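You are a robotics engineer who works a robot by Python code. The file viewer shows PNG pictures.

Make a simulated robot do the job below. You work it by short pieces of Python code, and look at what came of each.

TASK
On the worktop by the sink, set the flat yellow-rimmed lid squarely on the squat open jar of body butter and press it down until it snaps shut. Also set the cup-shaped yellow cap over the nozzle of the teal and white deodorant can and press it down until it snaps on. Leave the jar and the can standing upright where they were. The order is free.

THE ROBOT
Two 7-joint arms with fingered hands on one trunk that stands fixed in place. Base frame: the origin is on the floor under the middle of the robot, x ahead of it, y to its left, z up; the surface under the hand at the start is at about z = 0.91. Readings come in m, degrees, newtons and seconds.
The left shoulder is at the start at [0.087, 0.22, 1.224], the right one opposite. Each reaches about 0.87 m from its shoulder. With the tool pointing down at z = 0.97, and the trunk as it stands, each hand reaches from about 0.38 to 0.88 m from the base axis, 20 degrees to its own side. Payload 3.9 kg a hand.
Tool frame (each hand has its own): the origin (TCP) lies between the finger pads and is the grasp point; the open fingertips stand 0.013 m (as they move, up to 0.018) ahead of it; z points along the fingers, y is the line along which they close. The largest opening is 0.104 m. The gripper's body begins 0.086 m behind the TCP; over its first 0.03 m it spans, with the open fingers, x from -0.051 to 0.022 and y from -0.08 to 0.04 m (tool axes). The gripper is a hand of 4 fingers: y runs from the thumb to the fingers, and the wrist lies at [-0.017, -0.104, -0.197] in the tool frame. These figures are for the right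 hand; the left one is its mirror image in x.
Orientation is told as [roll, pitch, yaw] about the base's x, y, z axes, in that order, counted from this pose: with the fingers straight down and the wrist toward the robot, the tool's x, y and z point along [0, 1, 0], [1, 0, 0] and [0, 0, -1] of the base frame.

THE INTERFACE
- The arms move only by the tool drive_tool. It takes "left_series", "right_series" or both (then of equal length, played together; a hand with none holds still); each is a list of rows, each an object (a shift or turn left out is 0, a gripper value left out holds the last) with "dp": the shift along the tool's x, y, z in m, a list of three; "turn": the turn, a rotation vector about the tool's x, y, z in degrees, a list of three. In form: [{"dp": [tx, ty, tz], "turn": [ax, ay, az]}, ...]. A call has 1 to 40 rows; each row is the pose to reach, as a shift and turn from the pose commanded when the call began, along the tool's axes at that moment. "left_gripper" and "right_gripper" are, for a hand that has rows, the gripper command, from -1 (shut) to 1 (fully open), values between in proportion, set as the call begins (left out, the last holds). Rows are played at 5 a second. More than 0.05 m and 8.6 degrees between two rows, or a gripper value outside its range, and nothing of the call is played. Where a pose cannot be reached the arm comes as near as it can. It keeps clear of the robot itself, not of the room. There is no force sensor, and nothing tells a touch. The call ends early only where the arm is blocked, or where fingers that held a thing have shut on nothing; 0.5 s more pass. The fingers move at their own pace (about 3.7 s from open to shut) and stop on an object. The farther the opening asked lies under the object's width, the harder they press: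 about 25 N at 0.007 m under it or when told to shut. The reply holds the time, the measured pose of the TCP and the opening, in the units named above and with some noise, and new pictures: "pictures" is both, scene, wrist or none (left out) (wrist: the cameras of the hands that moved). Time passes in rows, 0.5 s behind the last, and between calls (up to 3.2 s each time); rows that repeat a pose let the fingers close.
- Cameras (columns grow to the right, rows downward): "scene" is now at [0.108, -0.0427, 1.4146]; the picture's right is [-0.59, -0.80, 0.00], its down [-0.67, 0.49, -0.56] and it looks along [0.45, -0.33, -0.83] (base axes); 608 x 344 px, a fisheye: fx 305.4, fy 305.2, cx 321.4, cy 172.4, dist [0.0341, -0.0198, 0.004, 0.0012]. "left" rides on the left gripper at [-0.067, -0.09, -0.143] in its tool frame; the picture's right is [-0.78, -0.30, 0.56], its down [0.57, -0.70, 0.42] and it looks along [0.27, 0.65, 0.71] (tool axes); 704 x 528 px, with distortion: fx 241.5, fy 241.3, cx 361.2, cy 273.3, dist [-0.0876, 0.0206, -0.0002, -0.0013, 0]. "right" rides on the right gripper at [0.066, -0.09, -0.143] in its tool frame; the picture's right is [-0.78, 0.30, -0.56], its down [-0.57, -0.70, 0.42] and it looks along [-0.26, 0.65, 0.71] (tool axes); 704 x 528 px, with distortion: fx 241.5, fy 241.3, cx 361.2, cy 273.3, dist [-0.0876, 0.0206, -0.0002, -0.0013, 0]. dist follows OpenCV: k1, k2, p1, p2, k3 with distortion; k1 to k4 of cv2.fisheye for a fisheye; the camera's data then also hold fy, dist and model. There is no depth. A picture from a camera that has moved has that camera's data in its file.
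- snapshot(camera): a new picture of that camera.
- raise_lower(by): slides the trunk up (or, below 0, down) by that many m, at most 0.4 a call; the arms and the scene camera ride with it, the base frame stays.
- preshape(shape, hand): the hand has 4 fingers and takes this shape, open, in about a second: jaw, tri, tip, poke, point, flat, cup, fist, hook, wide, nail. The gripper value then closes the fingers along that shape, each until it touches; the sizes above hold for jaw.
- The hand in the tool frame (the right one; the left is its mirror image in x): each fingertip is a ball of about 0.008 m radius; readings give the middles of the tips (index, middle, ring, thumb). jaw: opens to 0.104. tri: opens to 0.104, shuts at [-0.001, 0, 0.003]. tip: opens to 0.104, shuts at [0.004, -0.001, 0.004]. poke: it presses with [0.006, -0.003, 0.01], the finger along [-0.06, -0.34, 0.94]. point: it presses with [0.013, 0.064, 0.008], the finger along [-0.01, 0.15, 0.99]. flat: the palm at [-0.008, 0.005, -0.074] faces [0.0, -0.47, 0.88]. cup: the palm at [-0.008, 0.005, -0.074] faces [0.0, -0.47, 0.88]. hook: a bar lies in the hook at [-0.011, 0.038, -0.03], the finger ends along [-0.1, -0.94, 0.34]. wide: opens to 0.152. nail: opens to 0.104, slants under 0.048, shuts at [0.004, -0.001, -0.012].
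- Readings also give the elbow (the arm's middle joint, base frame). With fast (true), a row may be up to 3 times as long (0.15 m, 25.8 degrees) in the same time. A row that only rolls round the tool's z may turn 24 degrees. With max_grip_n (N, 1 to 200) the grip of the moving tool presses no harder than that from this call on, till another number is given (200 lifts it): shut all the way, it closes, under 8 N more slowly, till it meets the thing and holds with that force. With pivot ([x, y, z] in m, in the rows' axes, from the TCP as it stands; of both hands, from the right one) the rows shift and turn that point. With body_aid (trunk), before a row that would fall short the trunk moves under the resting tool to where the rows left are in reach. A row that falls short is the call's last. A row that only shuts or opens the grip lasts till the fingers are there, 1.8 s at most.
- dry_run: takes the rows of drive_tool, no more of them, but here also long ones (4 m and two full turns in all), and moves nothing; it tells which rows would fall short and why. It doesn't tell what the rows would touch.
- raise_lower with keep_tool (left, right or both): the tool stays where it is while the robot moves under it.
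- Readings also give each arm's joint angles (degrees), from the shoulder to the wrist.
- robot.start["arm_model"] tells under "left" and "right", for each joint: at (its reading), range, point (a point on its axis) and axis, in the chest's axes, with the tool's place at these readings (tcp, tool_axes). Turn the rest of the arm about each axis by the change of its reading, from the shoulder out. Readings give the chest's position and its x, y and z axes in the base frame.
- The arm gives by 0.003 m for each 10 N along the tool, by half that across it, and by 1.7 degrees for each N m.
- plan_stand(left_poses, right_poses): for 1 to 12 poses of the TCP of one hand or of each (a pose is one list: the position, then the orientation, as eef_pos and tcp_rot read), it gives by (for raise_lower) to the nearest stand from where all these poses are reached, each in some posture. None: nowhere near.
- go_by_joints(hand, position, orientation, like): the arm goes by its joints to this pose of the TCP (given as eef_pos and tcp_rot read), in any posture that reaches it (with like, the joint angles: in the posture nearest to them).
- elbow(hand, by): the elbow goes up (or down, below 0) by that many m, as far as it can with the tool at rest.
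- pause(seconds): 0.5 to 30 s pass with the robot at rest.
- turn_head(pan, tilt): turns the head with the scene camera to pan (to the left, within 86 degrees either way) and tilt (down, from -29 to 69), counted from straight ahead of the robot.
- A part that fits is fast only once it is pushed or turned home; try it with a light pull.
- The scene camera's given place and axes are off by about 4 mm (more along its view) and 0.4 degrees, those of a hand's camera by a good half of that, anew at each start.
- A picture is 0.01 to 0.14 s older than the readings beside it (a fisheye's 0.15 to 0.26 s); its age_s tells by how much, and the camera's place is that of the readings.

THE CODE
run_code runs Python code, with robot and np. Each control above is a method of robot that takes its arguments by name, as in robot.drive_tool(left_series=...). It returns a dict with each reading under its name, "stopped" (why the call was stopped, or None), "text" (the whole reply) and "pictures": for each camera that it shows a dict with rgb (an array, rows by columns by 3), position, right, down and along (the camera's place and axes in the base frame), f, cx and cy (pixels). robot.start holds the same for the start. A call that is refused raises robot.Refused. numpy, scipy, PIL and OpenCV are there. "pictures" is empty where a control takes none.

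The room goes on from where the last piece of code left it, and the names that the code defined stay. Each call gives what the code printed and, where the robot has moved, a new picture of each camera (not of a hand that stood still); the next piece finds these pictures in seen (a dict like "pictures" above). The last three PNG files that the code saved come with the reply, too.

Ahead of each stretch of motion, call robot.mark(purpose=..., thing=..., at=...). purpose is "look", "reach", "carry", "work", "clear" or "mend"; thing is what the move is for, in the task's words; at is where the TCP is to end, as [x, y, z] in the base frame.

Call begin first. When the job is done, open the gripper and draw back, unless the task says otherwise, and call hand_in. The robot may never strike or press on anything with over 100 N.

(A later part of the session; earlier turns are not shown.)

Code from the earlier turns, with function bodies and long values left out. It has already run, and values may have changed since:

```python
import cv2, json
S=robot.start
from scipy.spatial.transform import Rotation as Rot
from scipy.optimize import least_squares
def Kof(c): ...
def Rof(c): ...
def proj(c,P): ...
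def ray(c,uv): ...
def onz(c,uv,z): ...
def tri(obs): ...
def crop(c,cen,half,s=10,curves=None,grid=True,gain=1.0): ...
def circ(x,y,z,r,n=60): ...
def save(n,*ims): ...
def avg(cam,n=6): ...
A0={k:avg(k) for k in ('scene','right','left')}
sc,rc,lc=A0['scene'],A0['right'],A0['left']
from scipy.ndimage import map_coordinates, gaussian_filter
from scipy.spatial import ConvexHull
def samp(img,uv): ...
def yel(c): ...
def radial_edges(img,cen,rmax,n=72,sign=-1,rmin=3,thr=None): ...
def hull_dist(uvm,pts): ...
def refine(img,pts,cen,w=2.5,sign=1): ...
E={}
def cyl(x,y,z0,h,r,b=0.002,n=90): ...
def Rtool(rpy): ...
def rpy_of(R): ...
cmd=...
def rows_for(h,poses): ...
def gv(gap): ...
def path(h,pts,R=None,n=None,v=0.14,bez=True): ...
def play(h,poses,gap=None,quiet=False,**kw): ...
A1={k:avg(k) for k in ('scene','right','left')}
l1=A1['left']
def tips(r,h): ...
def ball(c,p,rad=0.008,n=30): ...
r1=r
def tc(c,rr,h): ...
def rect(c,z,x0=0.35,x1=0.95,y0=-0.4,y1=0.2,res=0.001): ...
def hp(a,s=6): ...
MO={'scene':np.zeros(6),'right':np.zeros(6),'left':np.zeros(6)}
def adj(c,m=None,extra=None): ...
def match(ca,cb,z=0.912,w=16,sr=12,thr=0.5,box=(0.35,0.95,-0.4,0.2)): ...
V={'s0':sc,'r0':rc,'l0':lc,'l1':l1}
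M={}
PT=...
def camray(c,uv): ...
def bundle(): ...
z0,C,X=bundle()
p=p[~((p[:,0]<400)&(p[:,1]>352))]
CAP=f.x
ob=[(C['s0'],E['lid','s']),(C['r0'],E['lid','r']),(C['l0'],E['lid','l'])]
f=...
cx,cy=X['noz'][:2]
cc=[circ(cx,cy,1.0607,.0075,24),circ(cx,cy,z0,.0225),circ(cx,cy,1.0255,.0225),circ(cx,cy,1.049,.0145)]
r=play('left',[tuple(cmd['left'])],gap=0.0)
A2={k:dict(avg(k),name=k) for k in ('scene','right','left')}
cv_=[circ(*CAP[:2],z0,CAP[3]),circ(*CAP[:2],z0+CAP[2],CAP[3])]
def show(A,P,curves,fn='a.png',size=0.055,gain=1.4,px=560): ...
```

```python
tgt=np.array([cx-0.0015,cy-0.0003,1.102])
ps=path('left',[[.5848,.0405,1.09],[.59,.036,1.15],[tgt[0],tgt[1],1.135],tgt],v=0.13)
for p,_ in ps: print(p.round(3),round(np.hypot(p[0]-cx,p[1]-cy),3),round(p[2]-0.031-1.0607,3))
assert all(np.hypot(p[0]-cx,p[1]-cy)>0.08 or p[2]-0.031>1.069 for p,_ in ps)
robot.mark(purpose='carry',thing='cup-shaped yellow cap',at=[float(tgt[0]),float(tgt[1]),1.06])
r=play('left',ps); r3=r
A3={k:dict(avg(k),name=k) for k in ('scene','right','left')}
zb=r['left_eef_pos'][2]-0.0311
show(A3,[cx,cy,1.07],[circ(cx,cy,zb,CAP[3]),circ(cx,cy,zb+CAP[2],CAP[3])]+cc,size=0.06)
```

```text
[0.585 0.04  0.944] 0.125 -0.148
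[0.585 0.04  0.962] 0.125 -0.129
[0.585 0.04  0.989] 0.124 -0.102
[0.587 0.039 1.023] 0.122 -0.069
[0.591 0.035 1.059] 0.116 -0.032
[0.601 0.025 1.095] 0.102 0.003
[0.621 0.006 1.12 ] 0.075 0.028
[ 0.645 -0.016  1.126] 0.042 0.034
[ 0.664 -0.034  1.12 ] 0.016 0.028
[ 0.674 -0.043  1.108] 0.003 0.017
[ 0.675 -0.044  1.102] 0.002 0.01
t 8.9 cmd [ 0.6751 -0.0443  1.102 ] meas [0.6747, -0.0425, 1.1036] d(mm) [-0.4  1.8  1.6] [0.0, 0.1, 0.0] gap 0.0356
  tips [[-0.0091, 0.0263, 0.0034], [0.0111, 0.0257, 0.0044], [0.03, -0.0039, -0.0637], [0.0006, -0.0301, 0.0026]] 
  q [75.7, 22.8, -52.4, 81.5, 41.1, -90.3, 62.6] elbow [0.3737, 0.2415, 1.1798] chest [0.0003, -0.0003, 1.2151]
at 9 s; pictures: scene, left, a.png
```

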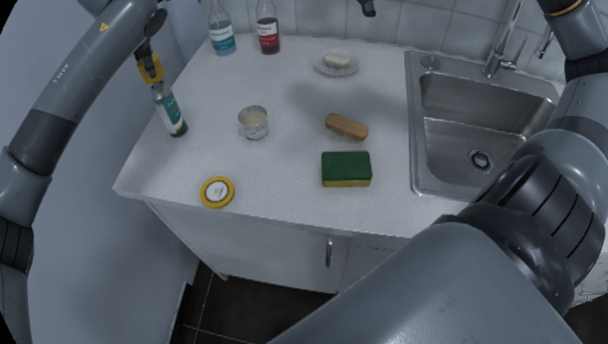

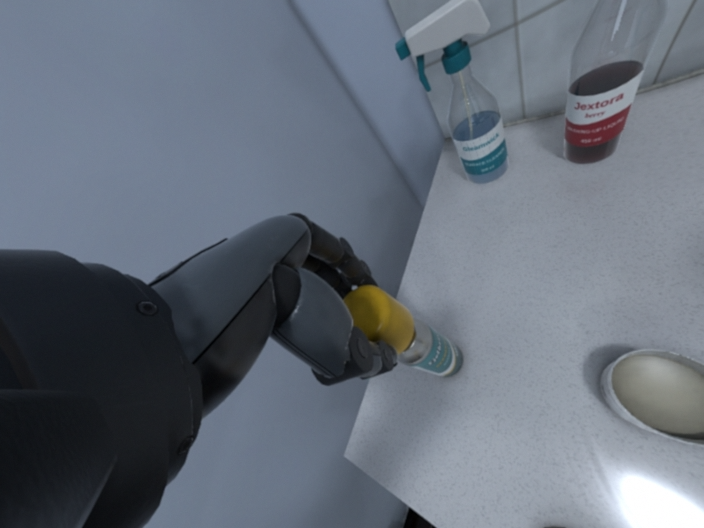

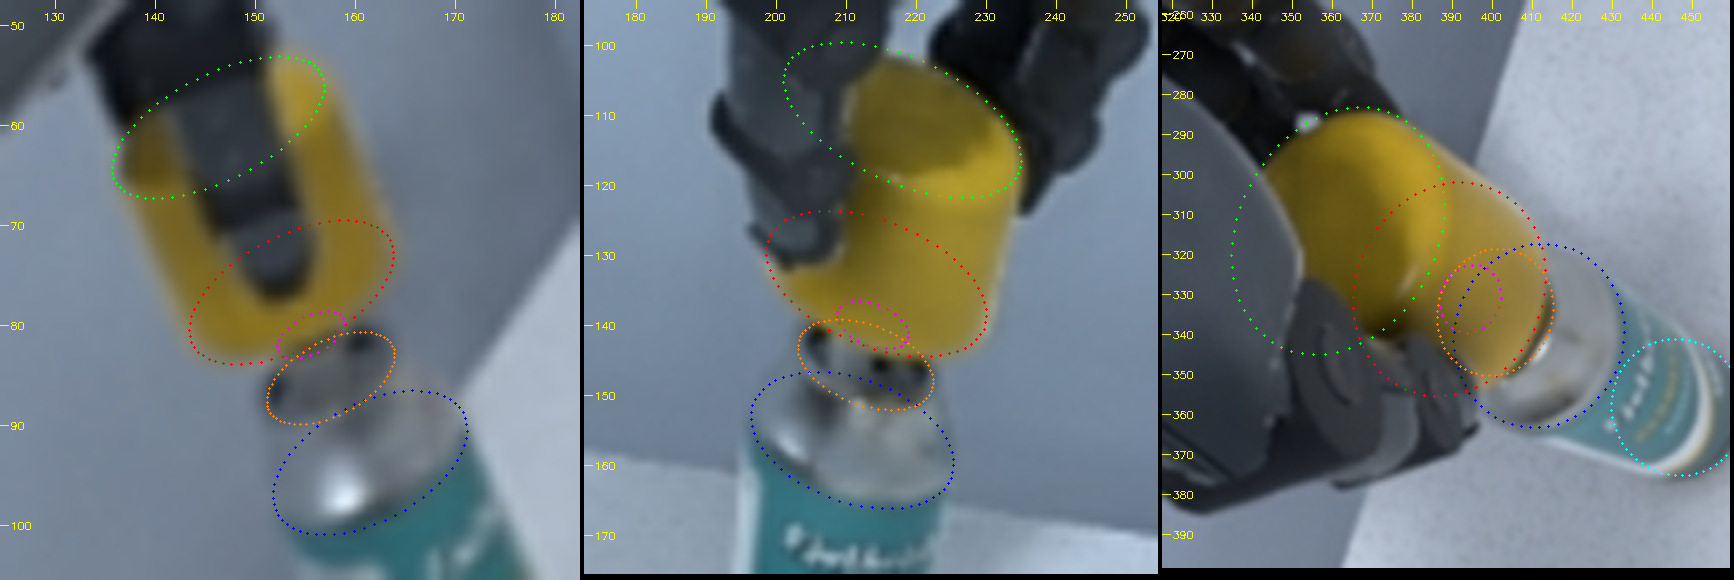

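```python
def localize(c,ref='r0',verbose=True):
    ca=adj(c); m=match(ca,C[ref],z=z0,sr=6)
    Q=onz(C[ref],m[:,2:4],z0)
    f=least_squares(lambda e:np.r_[(proj(adj(c,None,e),Q)-m[:,:2]).ravel()/0.3,e/np.r_[[.002]*3,[.002]*3]],np.zeros(6),x_scale=.001,loss='soft_l1')
    d=adj(c,None,f.x)
    if verbose: print('loc',len(m),'dpos',((d['position']-ca['position'])*1000).round(1),'rot',np.degrees(f.x[3:]).round(2),f.fun.std().round(2))
    return d
C['l2']=localize(A2['left']); C['l3']=localize(A3['left'])
def posed(P,p):  # P local, p=[x,y,z,rx,ry]
    return P@Rot.from_rotvec([p[3],p[4],0]).as_matrix().T+p[:3]
def sil_edges(c,P,w=3,step=1.0,dark=55,yin=20):
    uv=proj(c,P); h=uv[ConvexHull(uv).vertices]; h=np.vstack([h,h[:1]])
    s=np.r_[0,np.cumsum(np.linalg.norm(np.diff(h,axis=0),axis=1))]; t=np.arange(0,s[-1],step)
    q=np.c_[np.interp(t,s,h[:,0]),np.interp(t,s,h[:,1])]; tg=np.roll(q,-1,0)-np.roll(q,1,0)
    n=np.c_[tg[:,1],-tg[:,0]]; n/=np.linalg.norm(n,axis=1,keepdims=True); n*=np.sign(((q-q.mean(0))*n).sum(1))[:,None]
    ss=np.arange(-w,w+.01,.1); U=q[:,None]+ss[None,:,None]*n[:,None]
    I=np.stack([samp(gaussian_filter(c['rgb'][...,k].astype(float),.4),U) for k in range(3)],-1)
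    Yl=(I[...,0]+I[...,1])/2-I[...,2]; g=np.linalg.norm(np.gradient(I,axis=1),axis=2); out=[]
    for i in range(len(q)):
        if U[i].min()<1 or U[i,:,0].max()>c['rgb'].shape[1]-2 or U[i,:,1].max()>c['rgb'].shape[0]-2: continue
        if Yl[i,0]<yin or Yl[i,-1]>12 or I[i,-1].mean()<dark: continue
        j=g[i].argmax()
        if 2<j<len(ss)-3: out.append(U[i,j])
    return np.array(out).reshape(-1,2)
def fit_pose(cams,Pl,p0,tilt=0.05,it=2,fn='fit.png',**kw):
    p=np.array(p0,float)
    for _ in range(it):
        ed=[sil_edges(c,posed(Pl,p),**kw) for c in cams]
        f=least_squares(lambda d:np.r_[np.concatenate([hull_dist(proj(c,posed(Pl,d-1)),e) for c,e in zip(cams,ed) if len(e)])/0.4,(d[3:]-1)/tilt],p+1,x_scale=[.001]*3+[.02]*2,diff_step=2e-5,loss='cauchy',f_scale=1.5); p=f.x-1
    print('pose',p[:3].round(4),'tilt',np.degrees(p[3:]).round(1),[len(e) for e in ed],'res',np.median(np.abs(f.fun)).round(2)*.4)
    ims=[]
    for c,e in zip(cams,ed):
        uv=proj(c,posed(Pl,p)); half=int(np.ptp(uv,axis=0).max()*.75); cen=(uv.max(0)+uv.min(0))/2
        hv=posed(Pl,p)[ConvexHull(uv).vertices]
        ims.append(crop(c,cen,half,max(2,int(260/half)),[hv]+([c['position']+ray(c,e)*.3] if len(e) else []),gain=1.4))
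    if fn: save(fn,*ims)
    return p
capM=cyl(0,0,0,CAP[2],CAP[3],CAP[4])
p=fit_pose([C['s0'],C['r0'],C['l1']],capM,[*CAP[:2],z0,0,0],fn='a.png')
p=fit_pose([adj(A2['scene']),adj(A2['right']),C['l2']],capM,[CAP[0]+.002,CAP[1],z0,0,0],fn='b.png',dark=70)
p3=fit_pose([adj(A3['scene']),adj(A3['right']),C['l3']],capM,[cx,cy,zb,0,0],fn='c.png',dark=70)
print(cx,cy)
```

```text
loc 161 dpos [ 0.5 -0.5 -0.9] rot [ 0.03 -0.01 -0.12] 0.87
loc 229 dpos [ 0.5 -1.  -0.8] rot [ 0.08 -0.1   0.05] 0.65
pose [0.583  0.0407 0.9072] tilt [-0.5  2.8] [84, 121, 163] res 0.192
pose [0.5857 0.0401 0.9062] tilt [-2.5  6.6] [29, 55, 91] res 0.12
pose [ 0.6728 -0.0449  1.0746] tilt [0.6 4.8] [61, 43, 91] res 0.27999999999999997
0.6765890783466395 -0.04396986526395952
at 9 s; pictures: a.png, b.png, c.png
```

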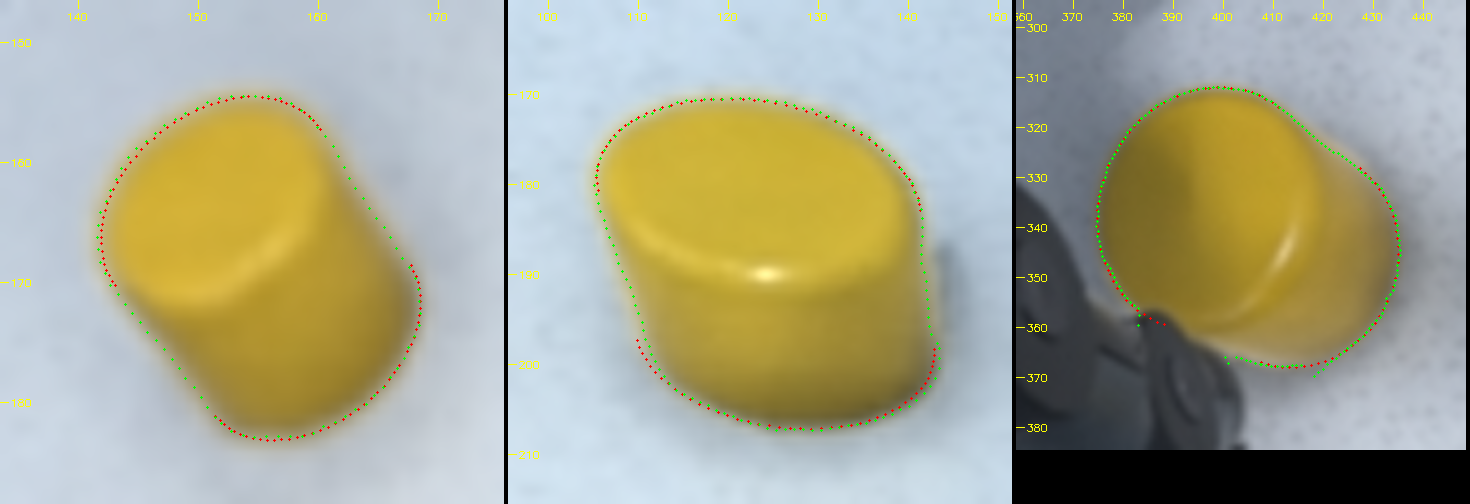

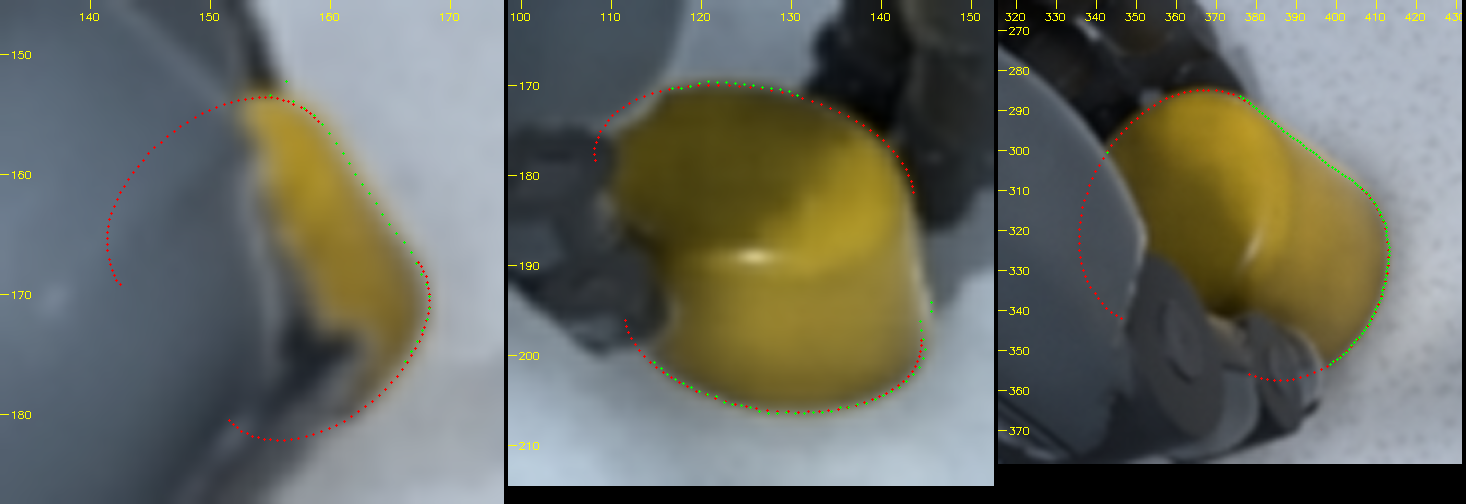

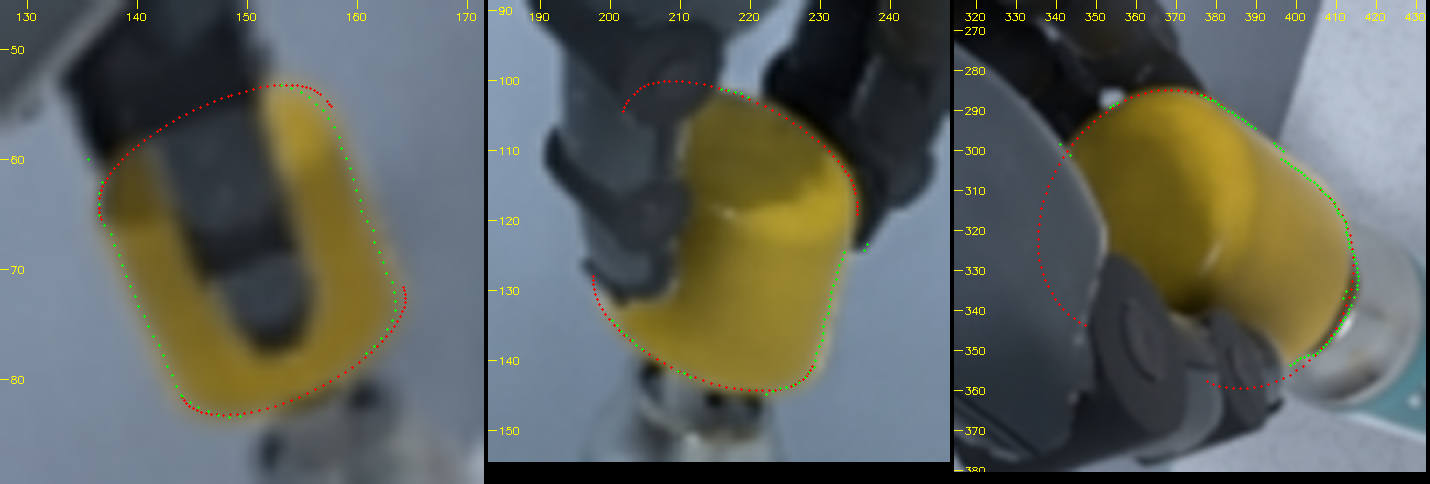

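```python
def capshape(h,r,b,tp=0,n=90):
    a=np.linspace(0,np.pi/2,5)
    return np.vstack([circ(0,0,0,r,n)]+[circ(0,0,h-b+b*np.sin(t),r-tp-b+b*np.cos(t),n) for t in a])
cams=[C['s0'],C['r0'],C['l0'],C['l1'],C['r1']]
ed=[sil_edges(c,posed(capM,np.r_[CAP[:2],z0,0,0])) for c in cams]
f=least_squares(lambda d:np.r_[np.concatenate([hull_dist(proj(c,capshape(*(d[2:6]-1))+[d[0]-1,d[1]-1,z0]),e)+(d[6]-1)*1000*(c['name']=='scene')+(d[7]-1)*1000 for c,e in zip(cams,ed)])/.3,(d[6:]-1)/.0003],np.r_[CAP,0,0,0]+1,x_scale=.001,diff_step=2e-5,loss='cauchy')
q=f.x-1; print(q.round(4),np.median(np.abs(f.fun))*.3); capM=capshape(*q[2:6]); CAPq=q
fit_pose([C['s0'],C['r0'],C['l1']],capM,[*q[:2],z0,0,0],fn=None)
sh=C['l3']['position']-C['l2']['position']
def shifted(c,s): return dict(c,position=c['position']+s)
cams=[adj(A3['scene']),adj(A3['right']),shifted(adj(A2['scene']),sh),shifted(adj(A2['right']),sh),dict(C['l3'],rgb=A2['left']['rgb'])]
p3=fit_pose(cams,capM,[cx,cy,zb,0,0],fn='c.png',dark=70)
p2=fit_pose([adj(A2['scene']),adj(A2['right']),C['l2']],capM,[CAP[0]+.002,CAP[1],z0,0,0],fn=None,dark=70); print(p2[:3]+sh)
fit_pose([cams[i] for i in (0,1,4)],capM,[cx,cy,zb,0,0],fn=None,dark=70)
dd=dict(A2['left'],rgb=np.abs(A2['left']['rgb']-A3['left']['rgb'])*3)
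save('a.png',crop(A2['left'],(375,320),50,5),crop(A3['left'],(375,320),50,5),crop(dd,(375,320),50,5))
save('b.png',crop(C['l2'],(350,90),65,7,cc,gain=1.4))
```

```text
[ 5.843e-01  4.080e-02  4.330e-02  2.340e-02  4.100e-03  8.000e-04
 -0.000e+00  1.000e-04] 0.15118438988865535
pose [0.5841 0.0415 0.907 ] tilt [1.1 0.6] [85, 122, 163] res 0.196
pose [ 0.6764 -0.0433  1.0727] tilt [0.8 1.5] [62, 43, 29, 54, 89] res 0.292
pose [0.5861 0.0411 0.9052] tilt [-2.1  8.6] [29, 57, 89] res 0.11200000000000002
[ 0.67635548 -0.04344665  1.06990071]
pose [ 0.6759 -0.0434  1.0735] tilt [0.7 2. ] [62, 44, 89] res 0.296
at 9 s; pictures: a.png, b.png
```

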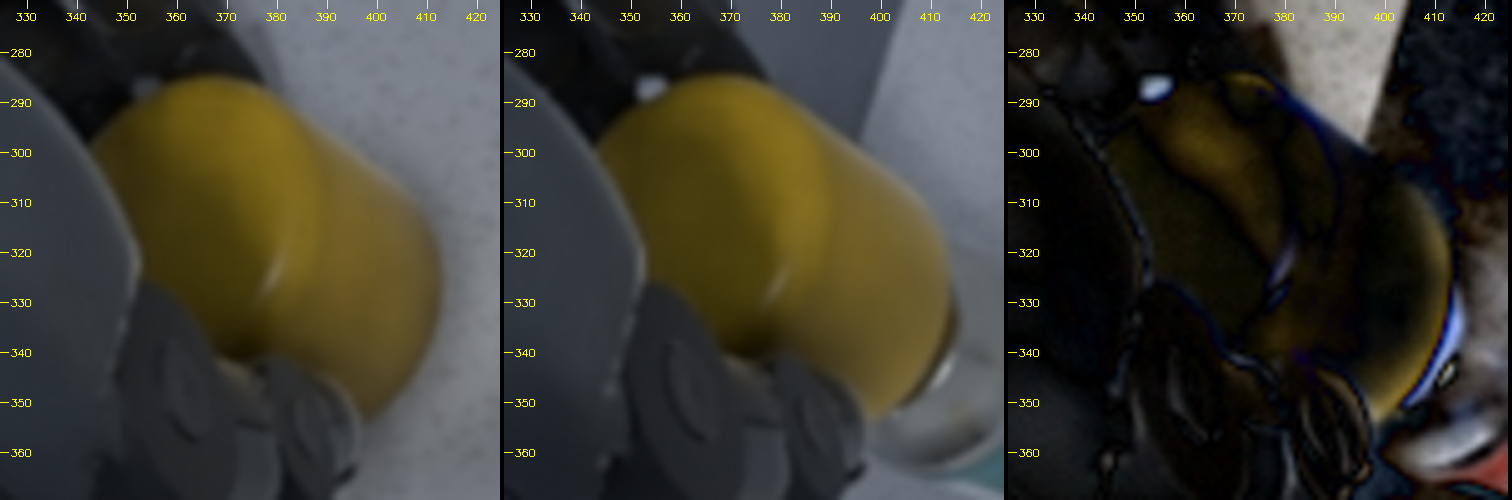

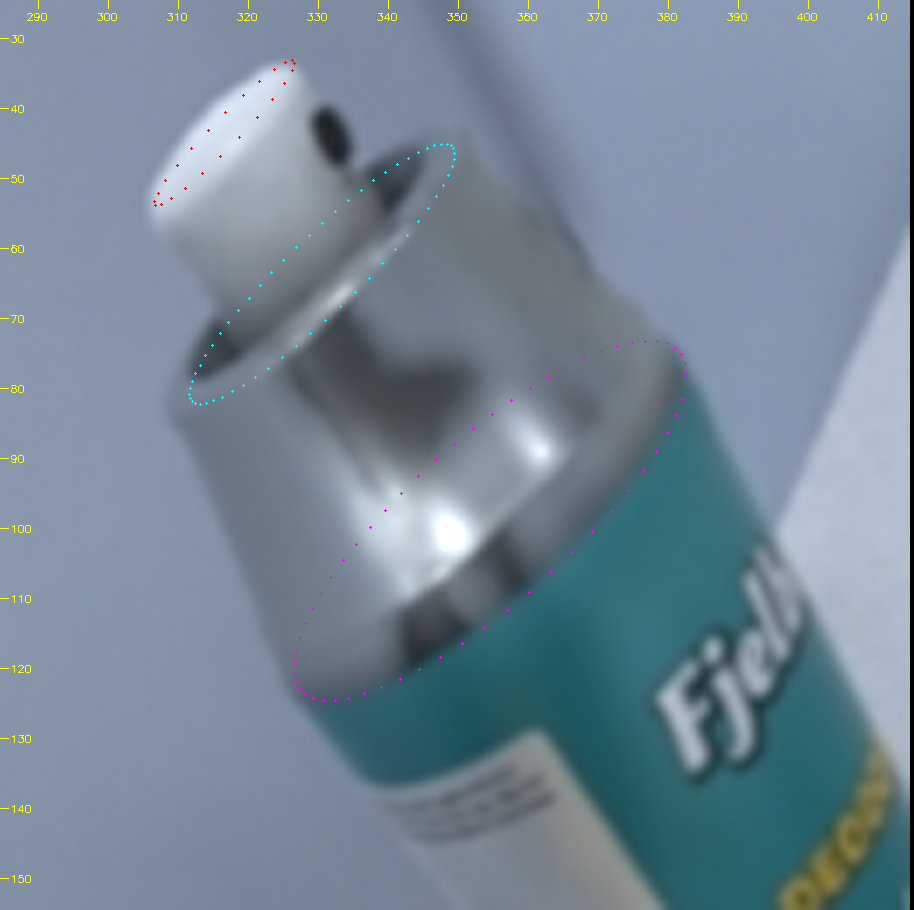

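```python
t2=cmd['left'][0]+[0.0003,-0.0006,-0.040]
r=play('left',path('left',[t2],n=6)); r4=r
A4={k:dict(avg(k),name=k) for k in ('scene','right','left')}
C['l4']=localize(A4['left']); sh4=C['l4']['position']-C['l3']['position']; print(sh4, p3[:3]+sh4)
zb=p3[2]+sh4[2]
show(A4,[cx,cy,1.04],[circ(cx,cy,zb,.0232),circ(cx,cy,zb+.042,.022),cc[1],cc[2]],size=0.05)
p4=fit_pose([adj(A4['scene']),adj(A4['right']),C['l4']],capM,[cx,cy,zb,0,0],fn='c.png',dark=70)
```

```text
t 10.5 cmd [ 0.6754 -0.0449  1.062 ] meas [0.6756, -0.0447, 1.0628] d(mm) [0.2 0.2 0.8] [-0.1, 0.0, 0.0] gap 0.0373
  tips [[-0.0091, 0.0263, 0.0034], [0.0111, 0.0257, 0.0044], [0.03, -0.0039, -0.0637], [0.0006, -0.0301, 0.0026]] 
  q [71.9, 22.2, -54.6, 81.9, 38.1, -87.2, 64.0] elbow [0.3709, 0.2434, 1.1605] chest [-0.0002, -0.0001, 1.2151]
loc 218 dpos [ 0.6 -1.5 -0.7] rot [ 0.04  0.04 -0.02] 0.67
[ 0.00013269 -0.0013627  -0.04082213] [ 0.67653269 -0.04469442  1.03189542]
pose [ 0.6745 -0.0453  1.033 ] tilt [-0.2  4.3] [52, 30, 72] res 0.284
at 10 s; pictures: scene, left, a.png, c.png
```

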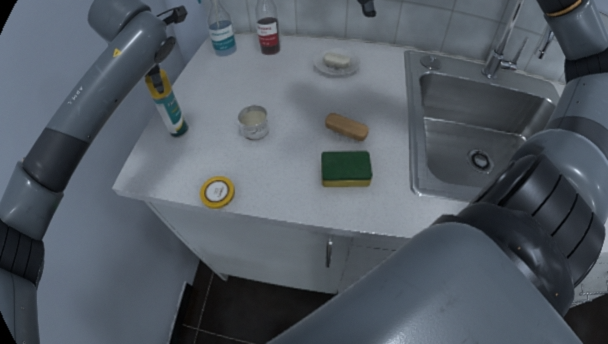

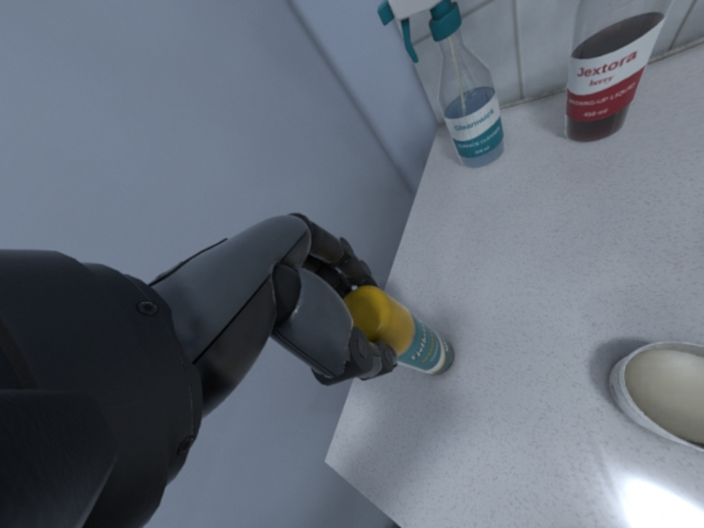

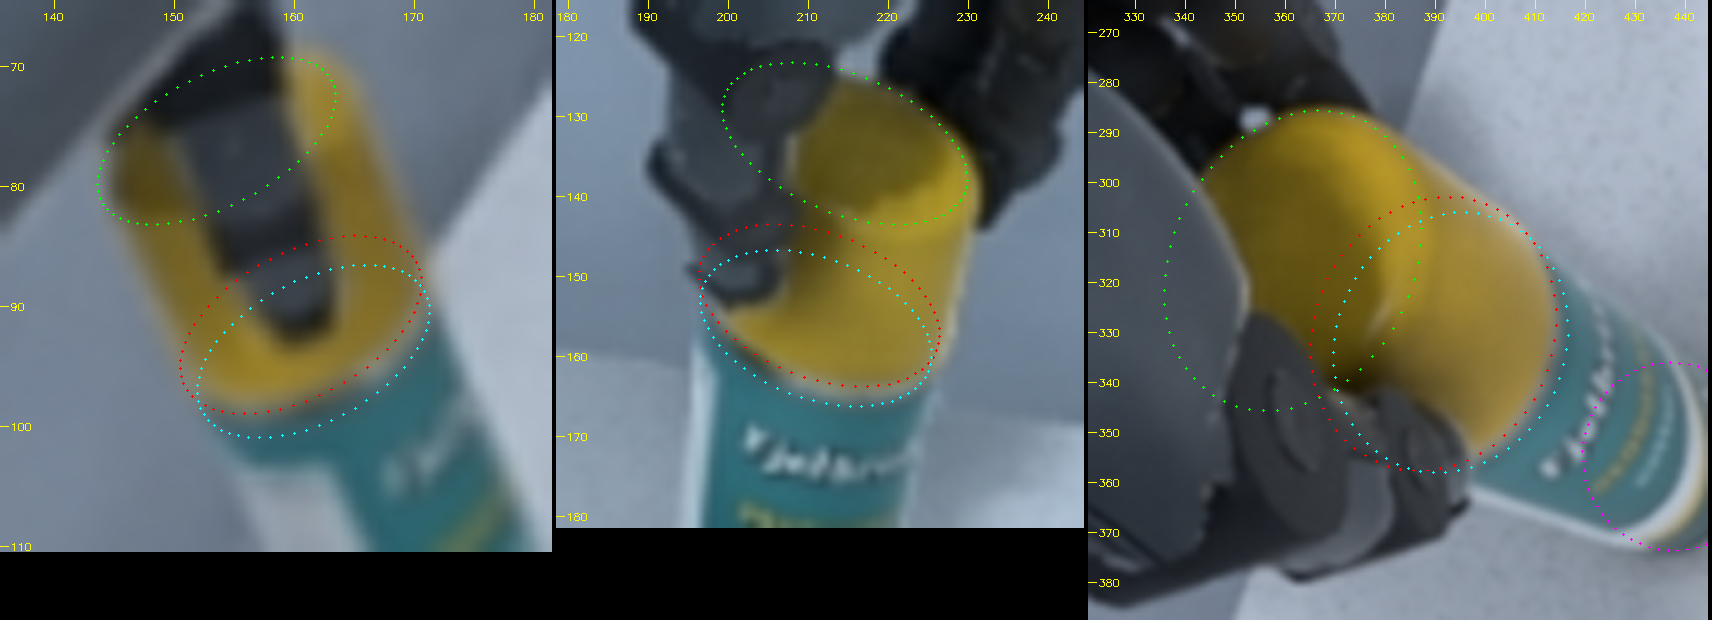

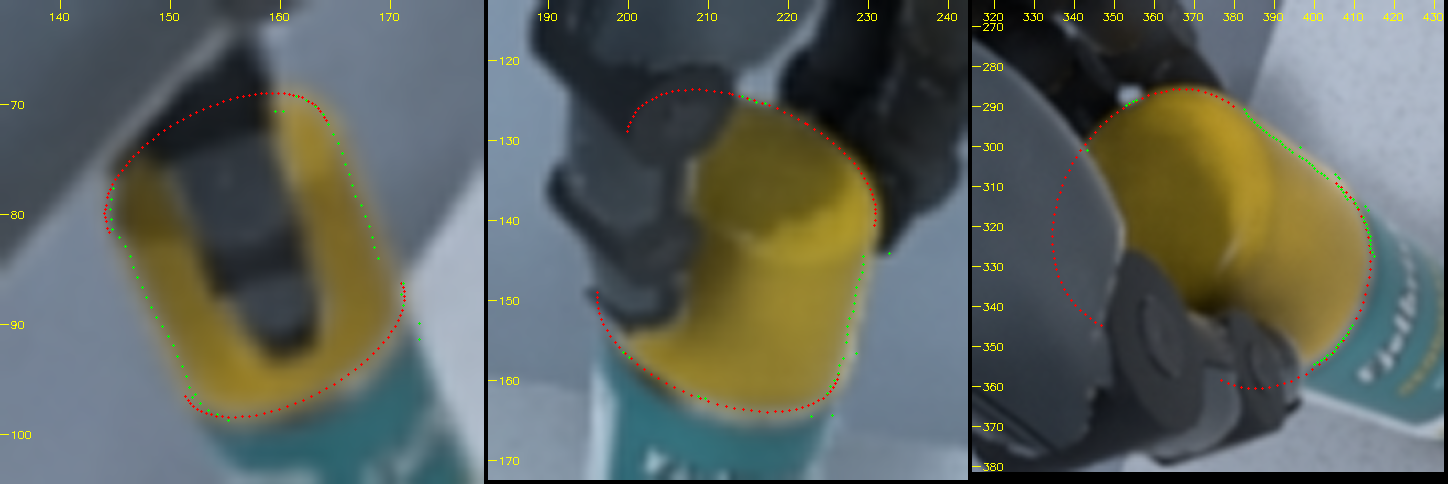

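```python
robot.mark(purpose='work',thing='cup-shaped yellow cap',at=[0.6756,-0.044,1.055])
r=play('left',path('left',[cmd['left'][0]+[0,0.0006,-0.015]],n=6)); r5=r
A5={k:dict(avg(k),name=k) for k in ('scene','right','left')}
C['l5']=localize(A5['left']); sh5=C['l5']['position']-C['l3']['position']; print(sh5, p3[:3]+sh5)
zb=p3[2]+sh5[2]
show(A5,[cx,cy,1.04],[circ(cx,cy,zb,.0232),circ(cx,cy,zb+.042,.022),cc[1],cc[2]],size=0.05)
save('b.png',crop(A4['left'],(395,325),60,6,gain=1.4),crop(A5['left'],(395,325),60,6,gain=1.4))
save('c.png',crop(A4['right'],(212,165),50,7,gain=1.4),crop(A5['right'],(212,165),50,7,gain=1.4))
```

```text
t 12.0 cmd [ 0.6754 -0.0443  1.047 ] meas [0.6759, -0.0433, 1.0601] d(mm) [ 0.5  1.  13.1] [-0.1, -0.7, 0.1] gap 0.0367
  tips [[-0.0091, 0.0263, 0.0034], [0.0111, 0.0257, 0.0044], [0.03, -0.0039, -0.0637], [0.0014, -0.0288, 0.0032]] 
  q [72.0, 22.9, -55.7, 82.3, 38.2, -86.1, 65.0] elbow [0.3701, 0.244, 1.1576] chest [-0.0023, -0.0, 1.2143]
loc 219 dpos [ 1.9 -0.6 -1. ] rot [ 0.17 -0.01 -0.07] 0.68
[-0.00215997  0.00010848 -0.04437224] [ 0.67424003 -0.04322324  1.02834531]
at 12 s; pictures: scene, a.png, b.png, c.png
```

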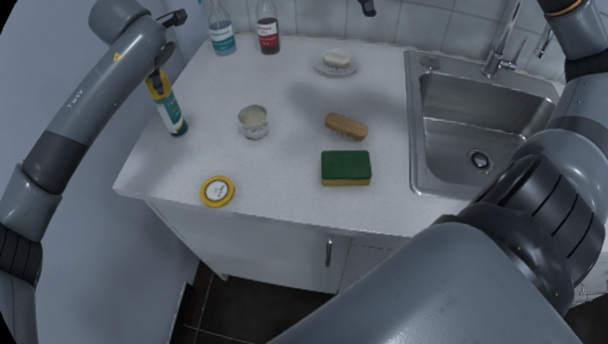

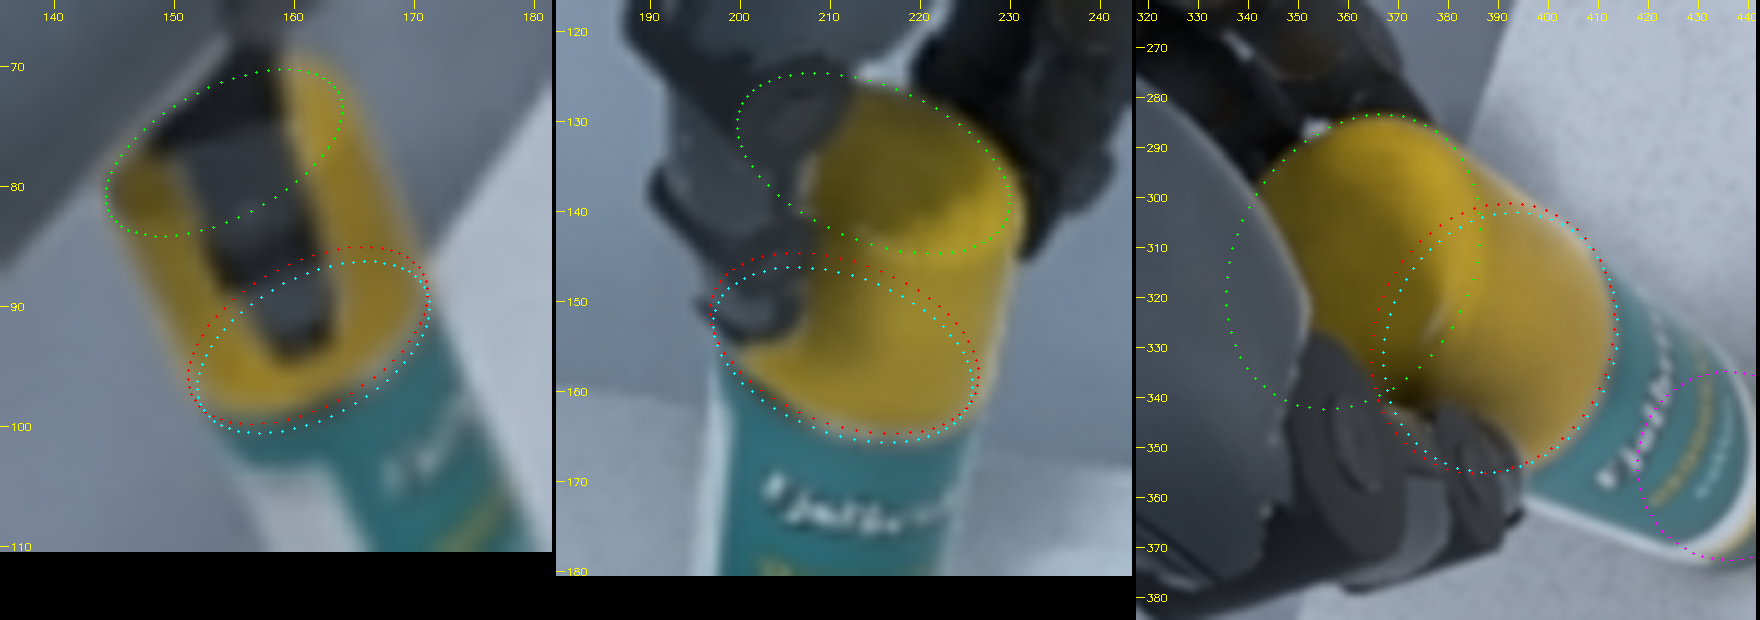

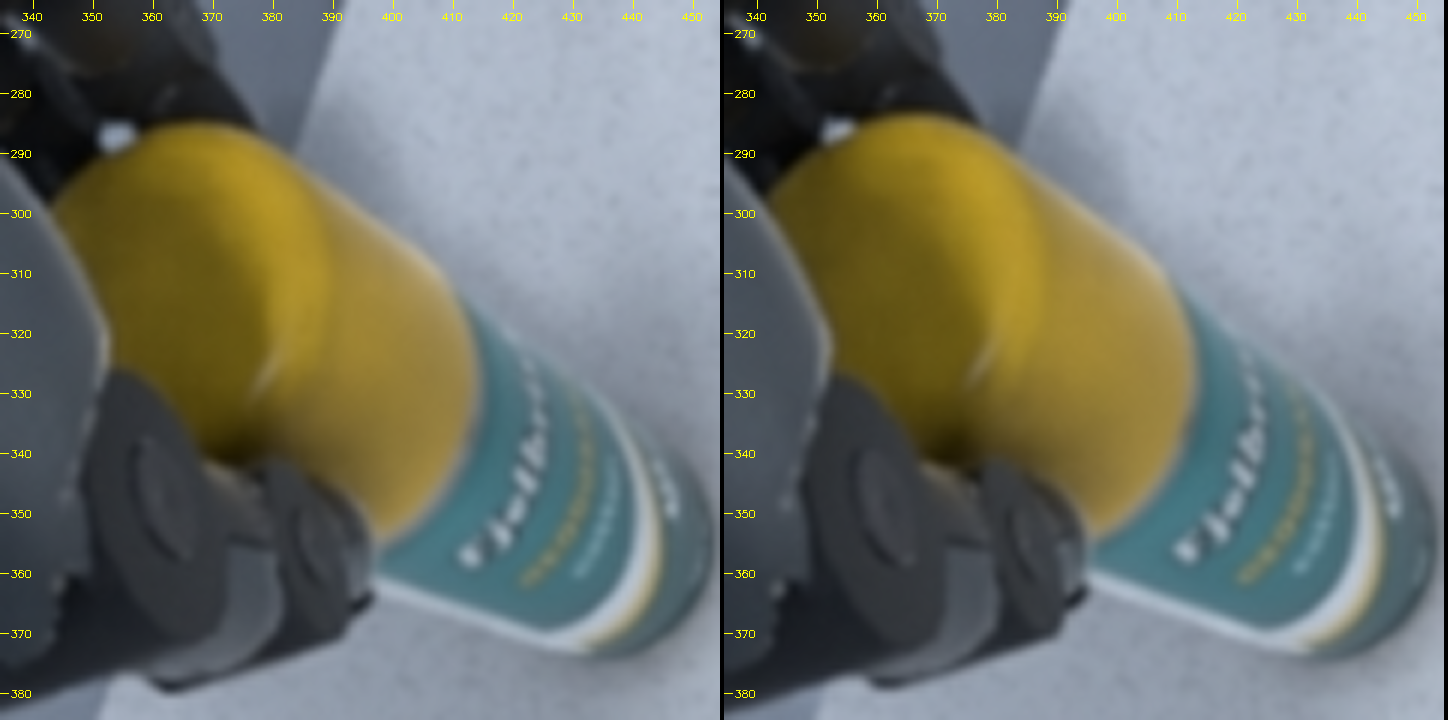

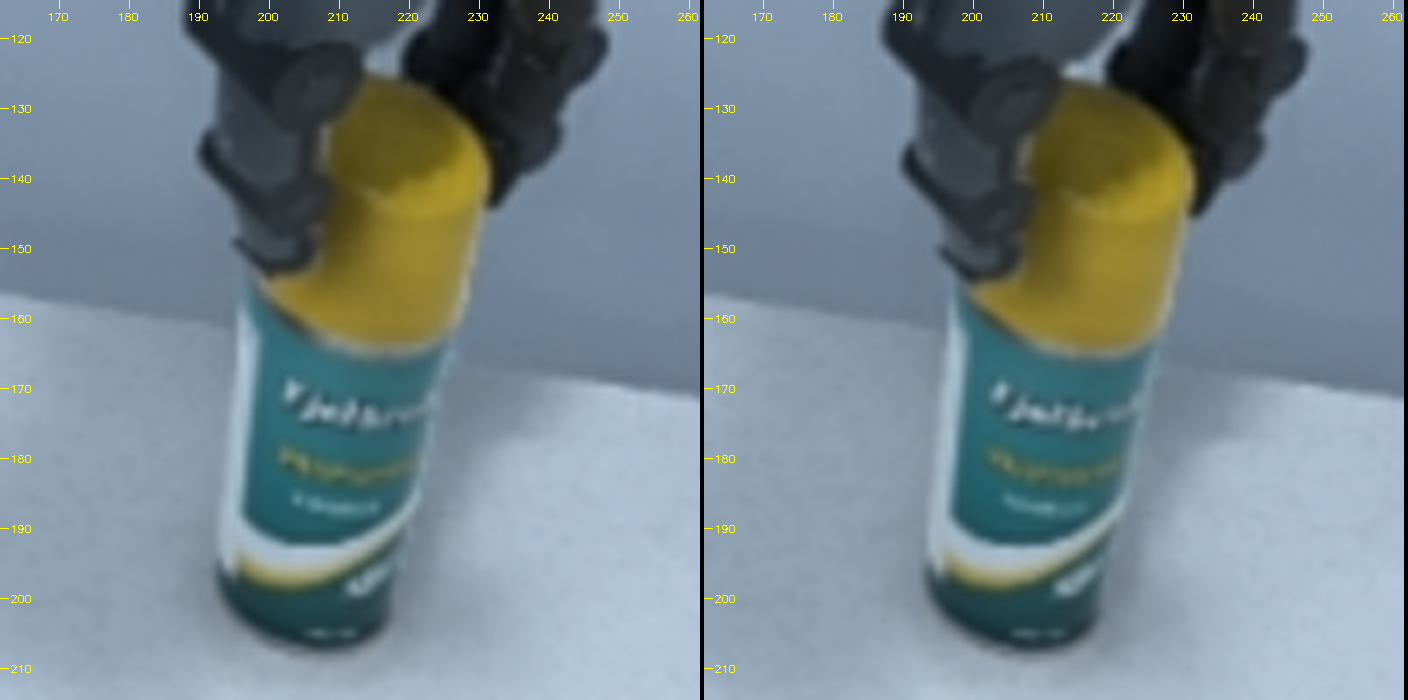

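```python
robot.mark(purpose='work',thing='cup-shaped yellow cap',at=[0.6756,-0.044,1.066])
r=play('left',path('left',[[.6754,-.0443,1.0655]],n=5)); r6=r
A6={k:dict(avg(k),name=k) for k in ('scene','right','left')}
save('b.png',*[crop(A['left'],(400,330),60,5,gain=1.4) for A in (A4,A5,A6)])
save('c.png',*[crop(A['right'],(212,165),50,6,gain=1.4) for A in (A4,A5,A6)])
```

```text
t 13.4 cmd [ 0.6754 -0.0443  1.0655] meas [0.6758, -0.0449, 1.0662] d(mm) [ 0.4 -0.6  0.7] [0.0, 0.0, 0.0] gap 0.0356
  tips [[-0.0091, 0.0263, 0.0034], [0.0111, 0.0257, 0.0044], [0.03, -0.0039, -0.0637], [0.0017, -0.0294, 0.0023]] 
  q [72.8, 22.8, -55.1, 82.0, 39.2, -87.1, 64.2] elbow [0.373, 0.2427, 1.1639] chest [-0.0, -0.0001, 1.2146]
at 13 s; pictures: scene, left, b.png, c.png
```

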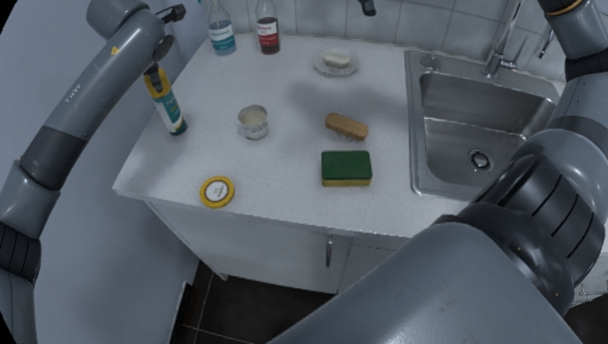

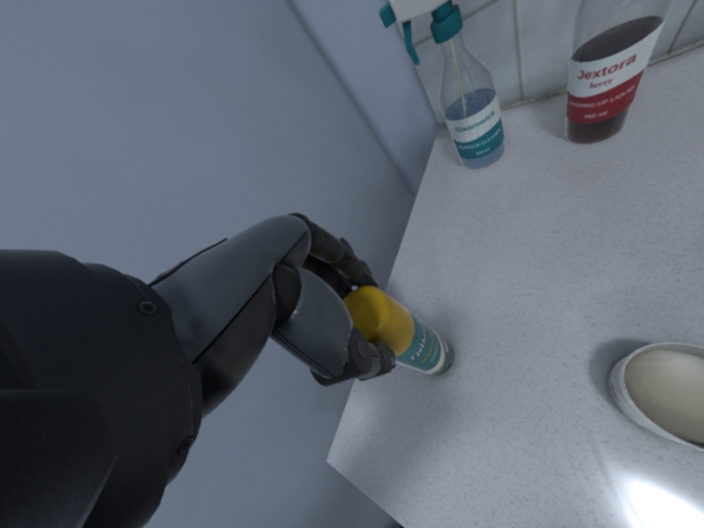

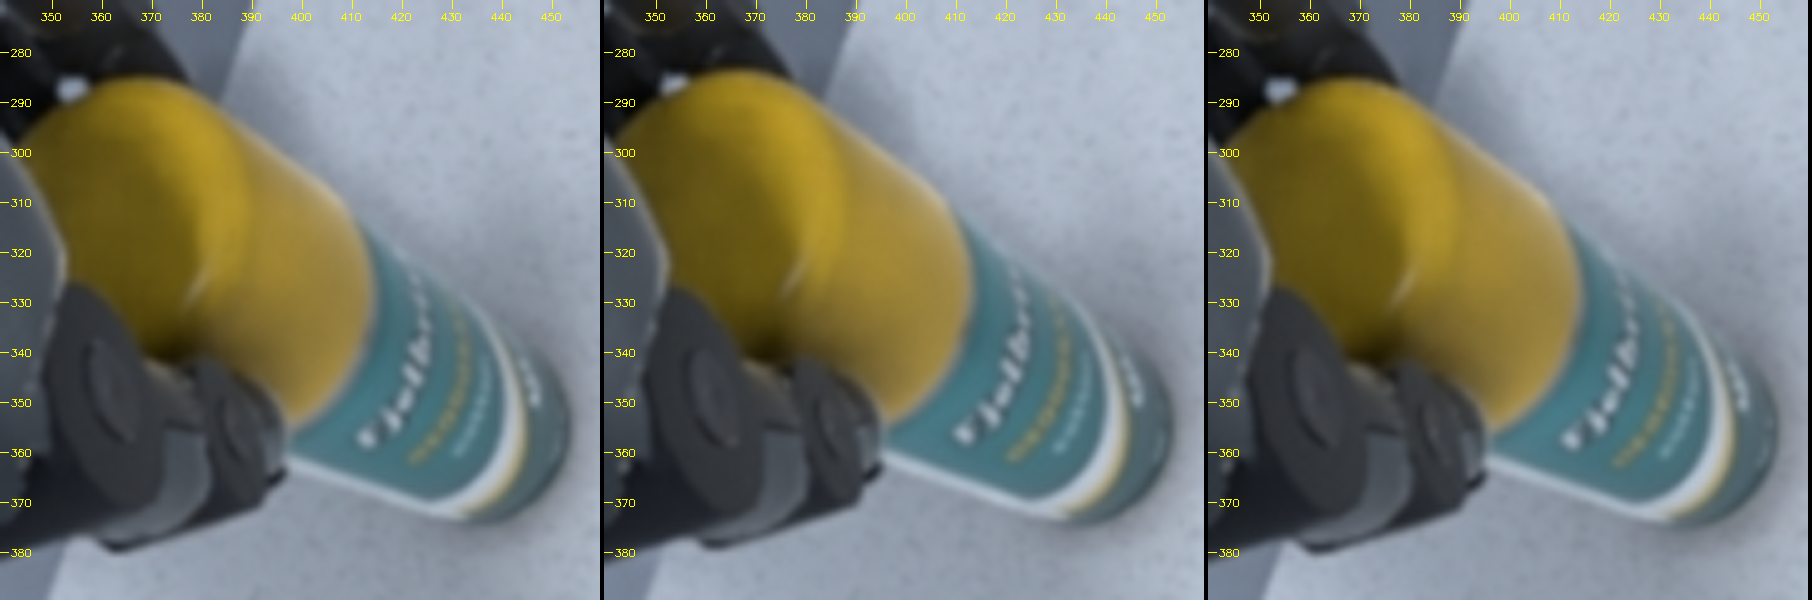

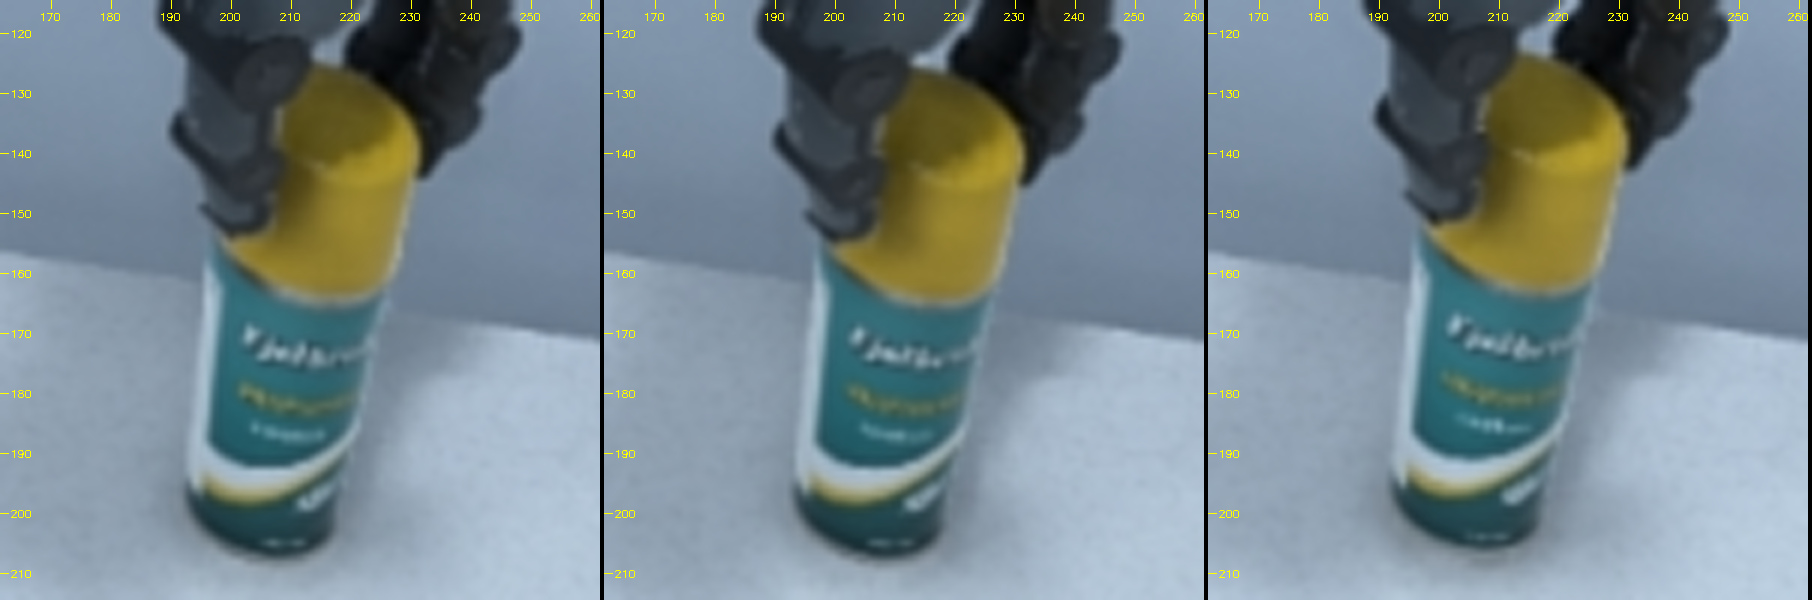

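```python
def shift(a,b,box,init=(0,0)):
    x0,x1,y0,y1=box; U=np.stack(np.meshgrid(np.arange(x0,x1,.5),np.arange(y0,y1,.5)),-1)
    ta=np.stack([samp(a['rgb'][...,k].astype(float),U) for k in range(3)],-1); ta=(ta-ta.mean())/ta.std()
    def f(d):
        tb=np.stack([samp(b['rgb'][...,k].astype(float),U+d-10) for k in range(3)],-1); return ((tb-tb.mean())/tb.std()-ta).ravel()
    return (least_squares(f,np.array(init)+10.,diff_step=.005).x-10).round(2)
for nm,A in (('5',A5),('6',A6)):
    print(nm,'right: label',shift(A4['right'],A['right'],(200,221,169,183),(0,-1)),'base',shift(A4['right'],A['right'],(196,216,186,200),(0,-1)),'rim',shift(A4['right'],A['right'],(203,229,156,163),(0,-1)),'captop',shift(A4['right'],A['right'],(214,232,123,136),(0,-1)))
    print(nm,'left: label',shift(A4['left'],A['left'],(411,426,342,360)),'rim',shift(A4['left'],A['left'],(398,416,303,335)),'captop',shift(A4['left'],A['left'],(345,378,282,298)))
zz=[circ(cx,cy,z,r_) for z,r_ in ((1.0255,.0225),(1.031,.020))]
save('a.png',crop(C['l2'],(355,95),40,12,zz,gain=1.5),crop(C['l1'],(392,165),32,14,zz,gain=1.5))
save('b.png',*[crop(A['right'],(212,160),18,12,gain=1.4) for A in (A3,A4,A5,A6)])
```

```text
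5 right: label [0.51 0.15] base [0.59 0.07] rim [0.17 0.53] captop [0.11 0.91]
5 left: label [-1.16 -0.95] rim [-1.07 -1.01] captop [-0.6  -1.17]
6 right: label [-0.4 -1.7] base [-0.39 -1.32] rim [-0.11 -1.52] captop [ 0.15 -1.39]
6 left: label [-0.56  0.36] rim [-0.19  0.23] captop [0.09 0.23]
at 13 s; pictures: a.png, b.png
```

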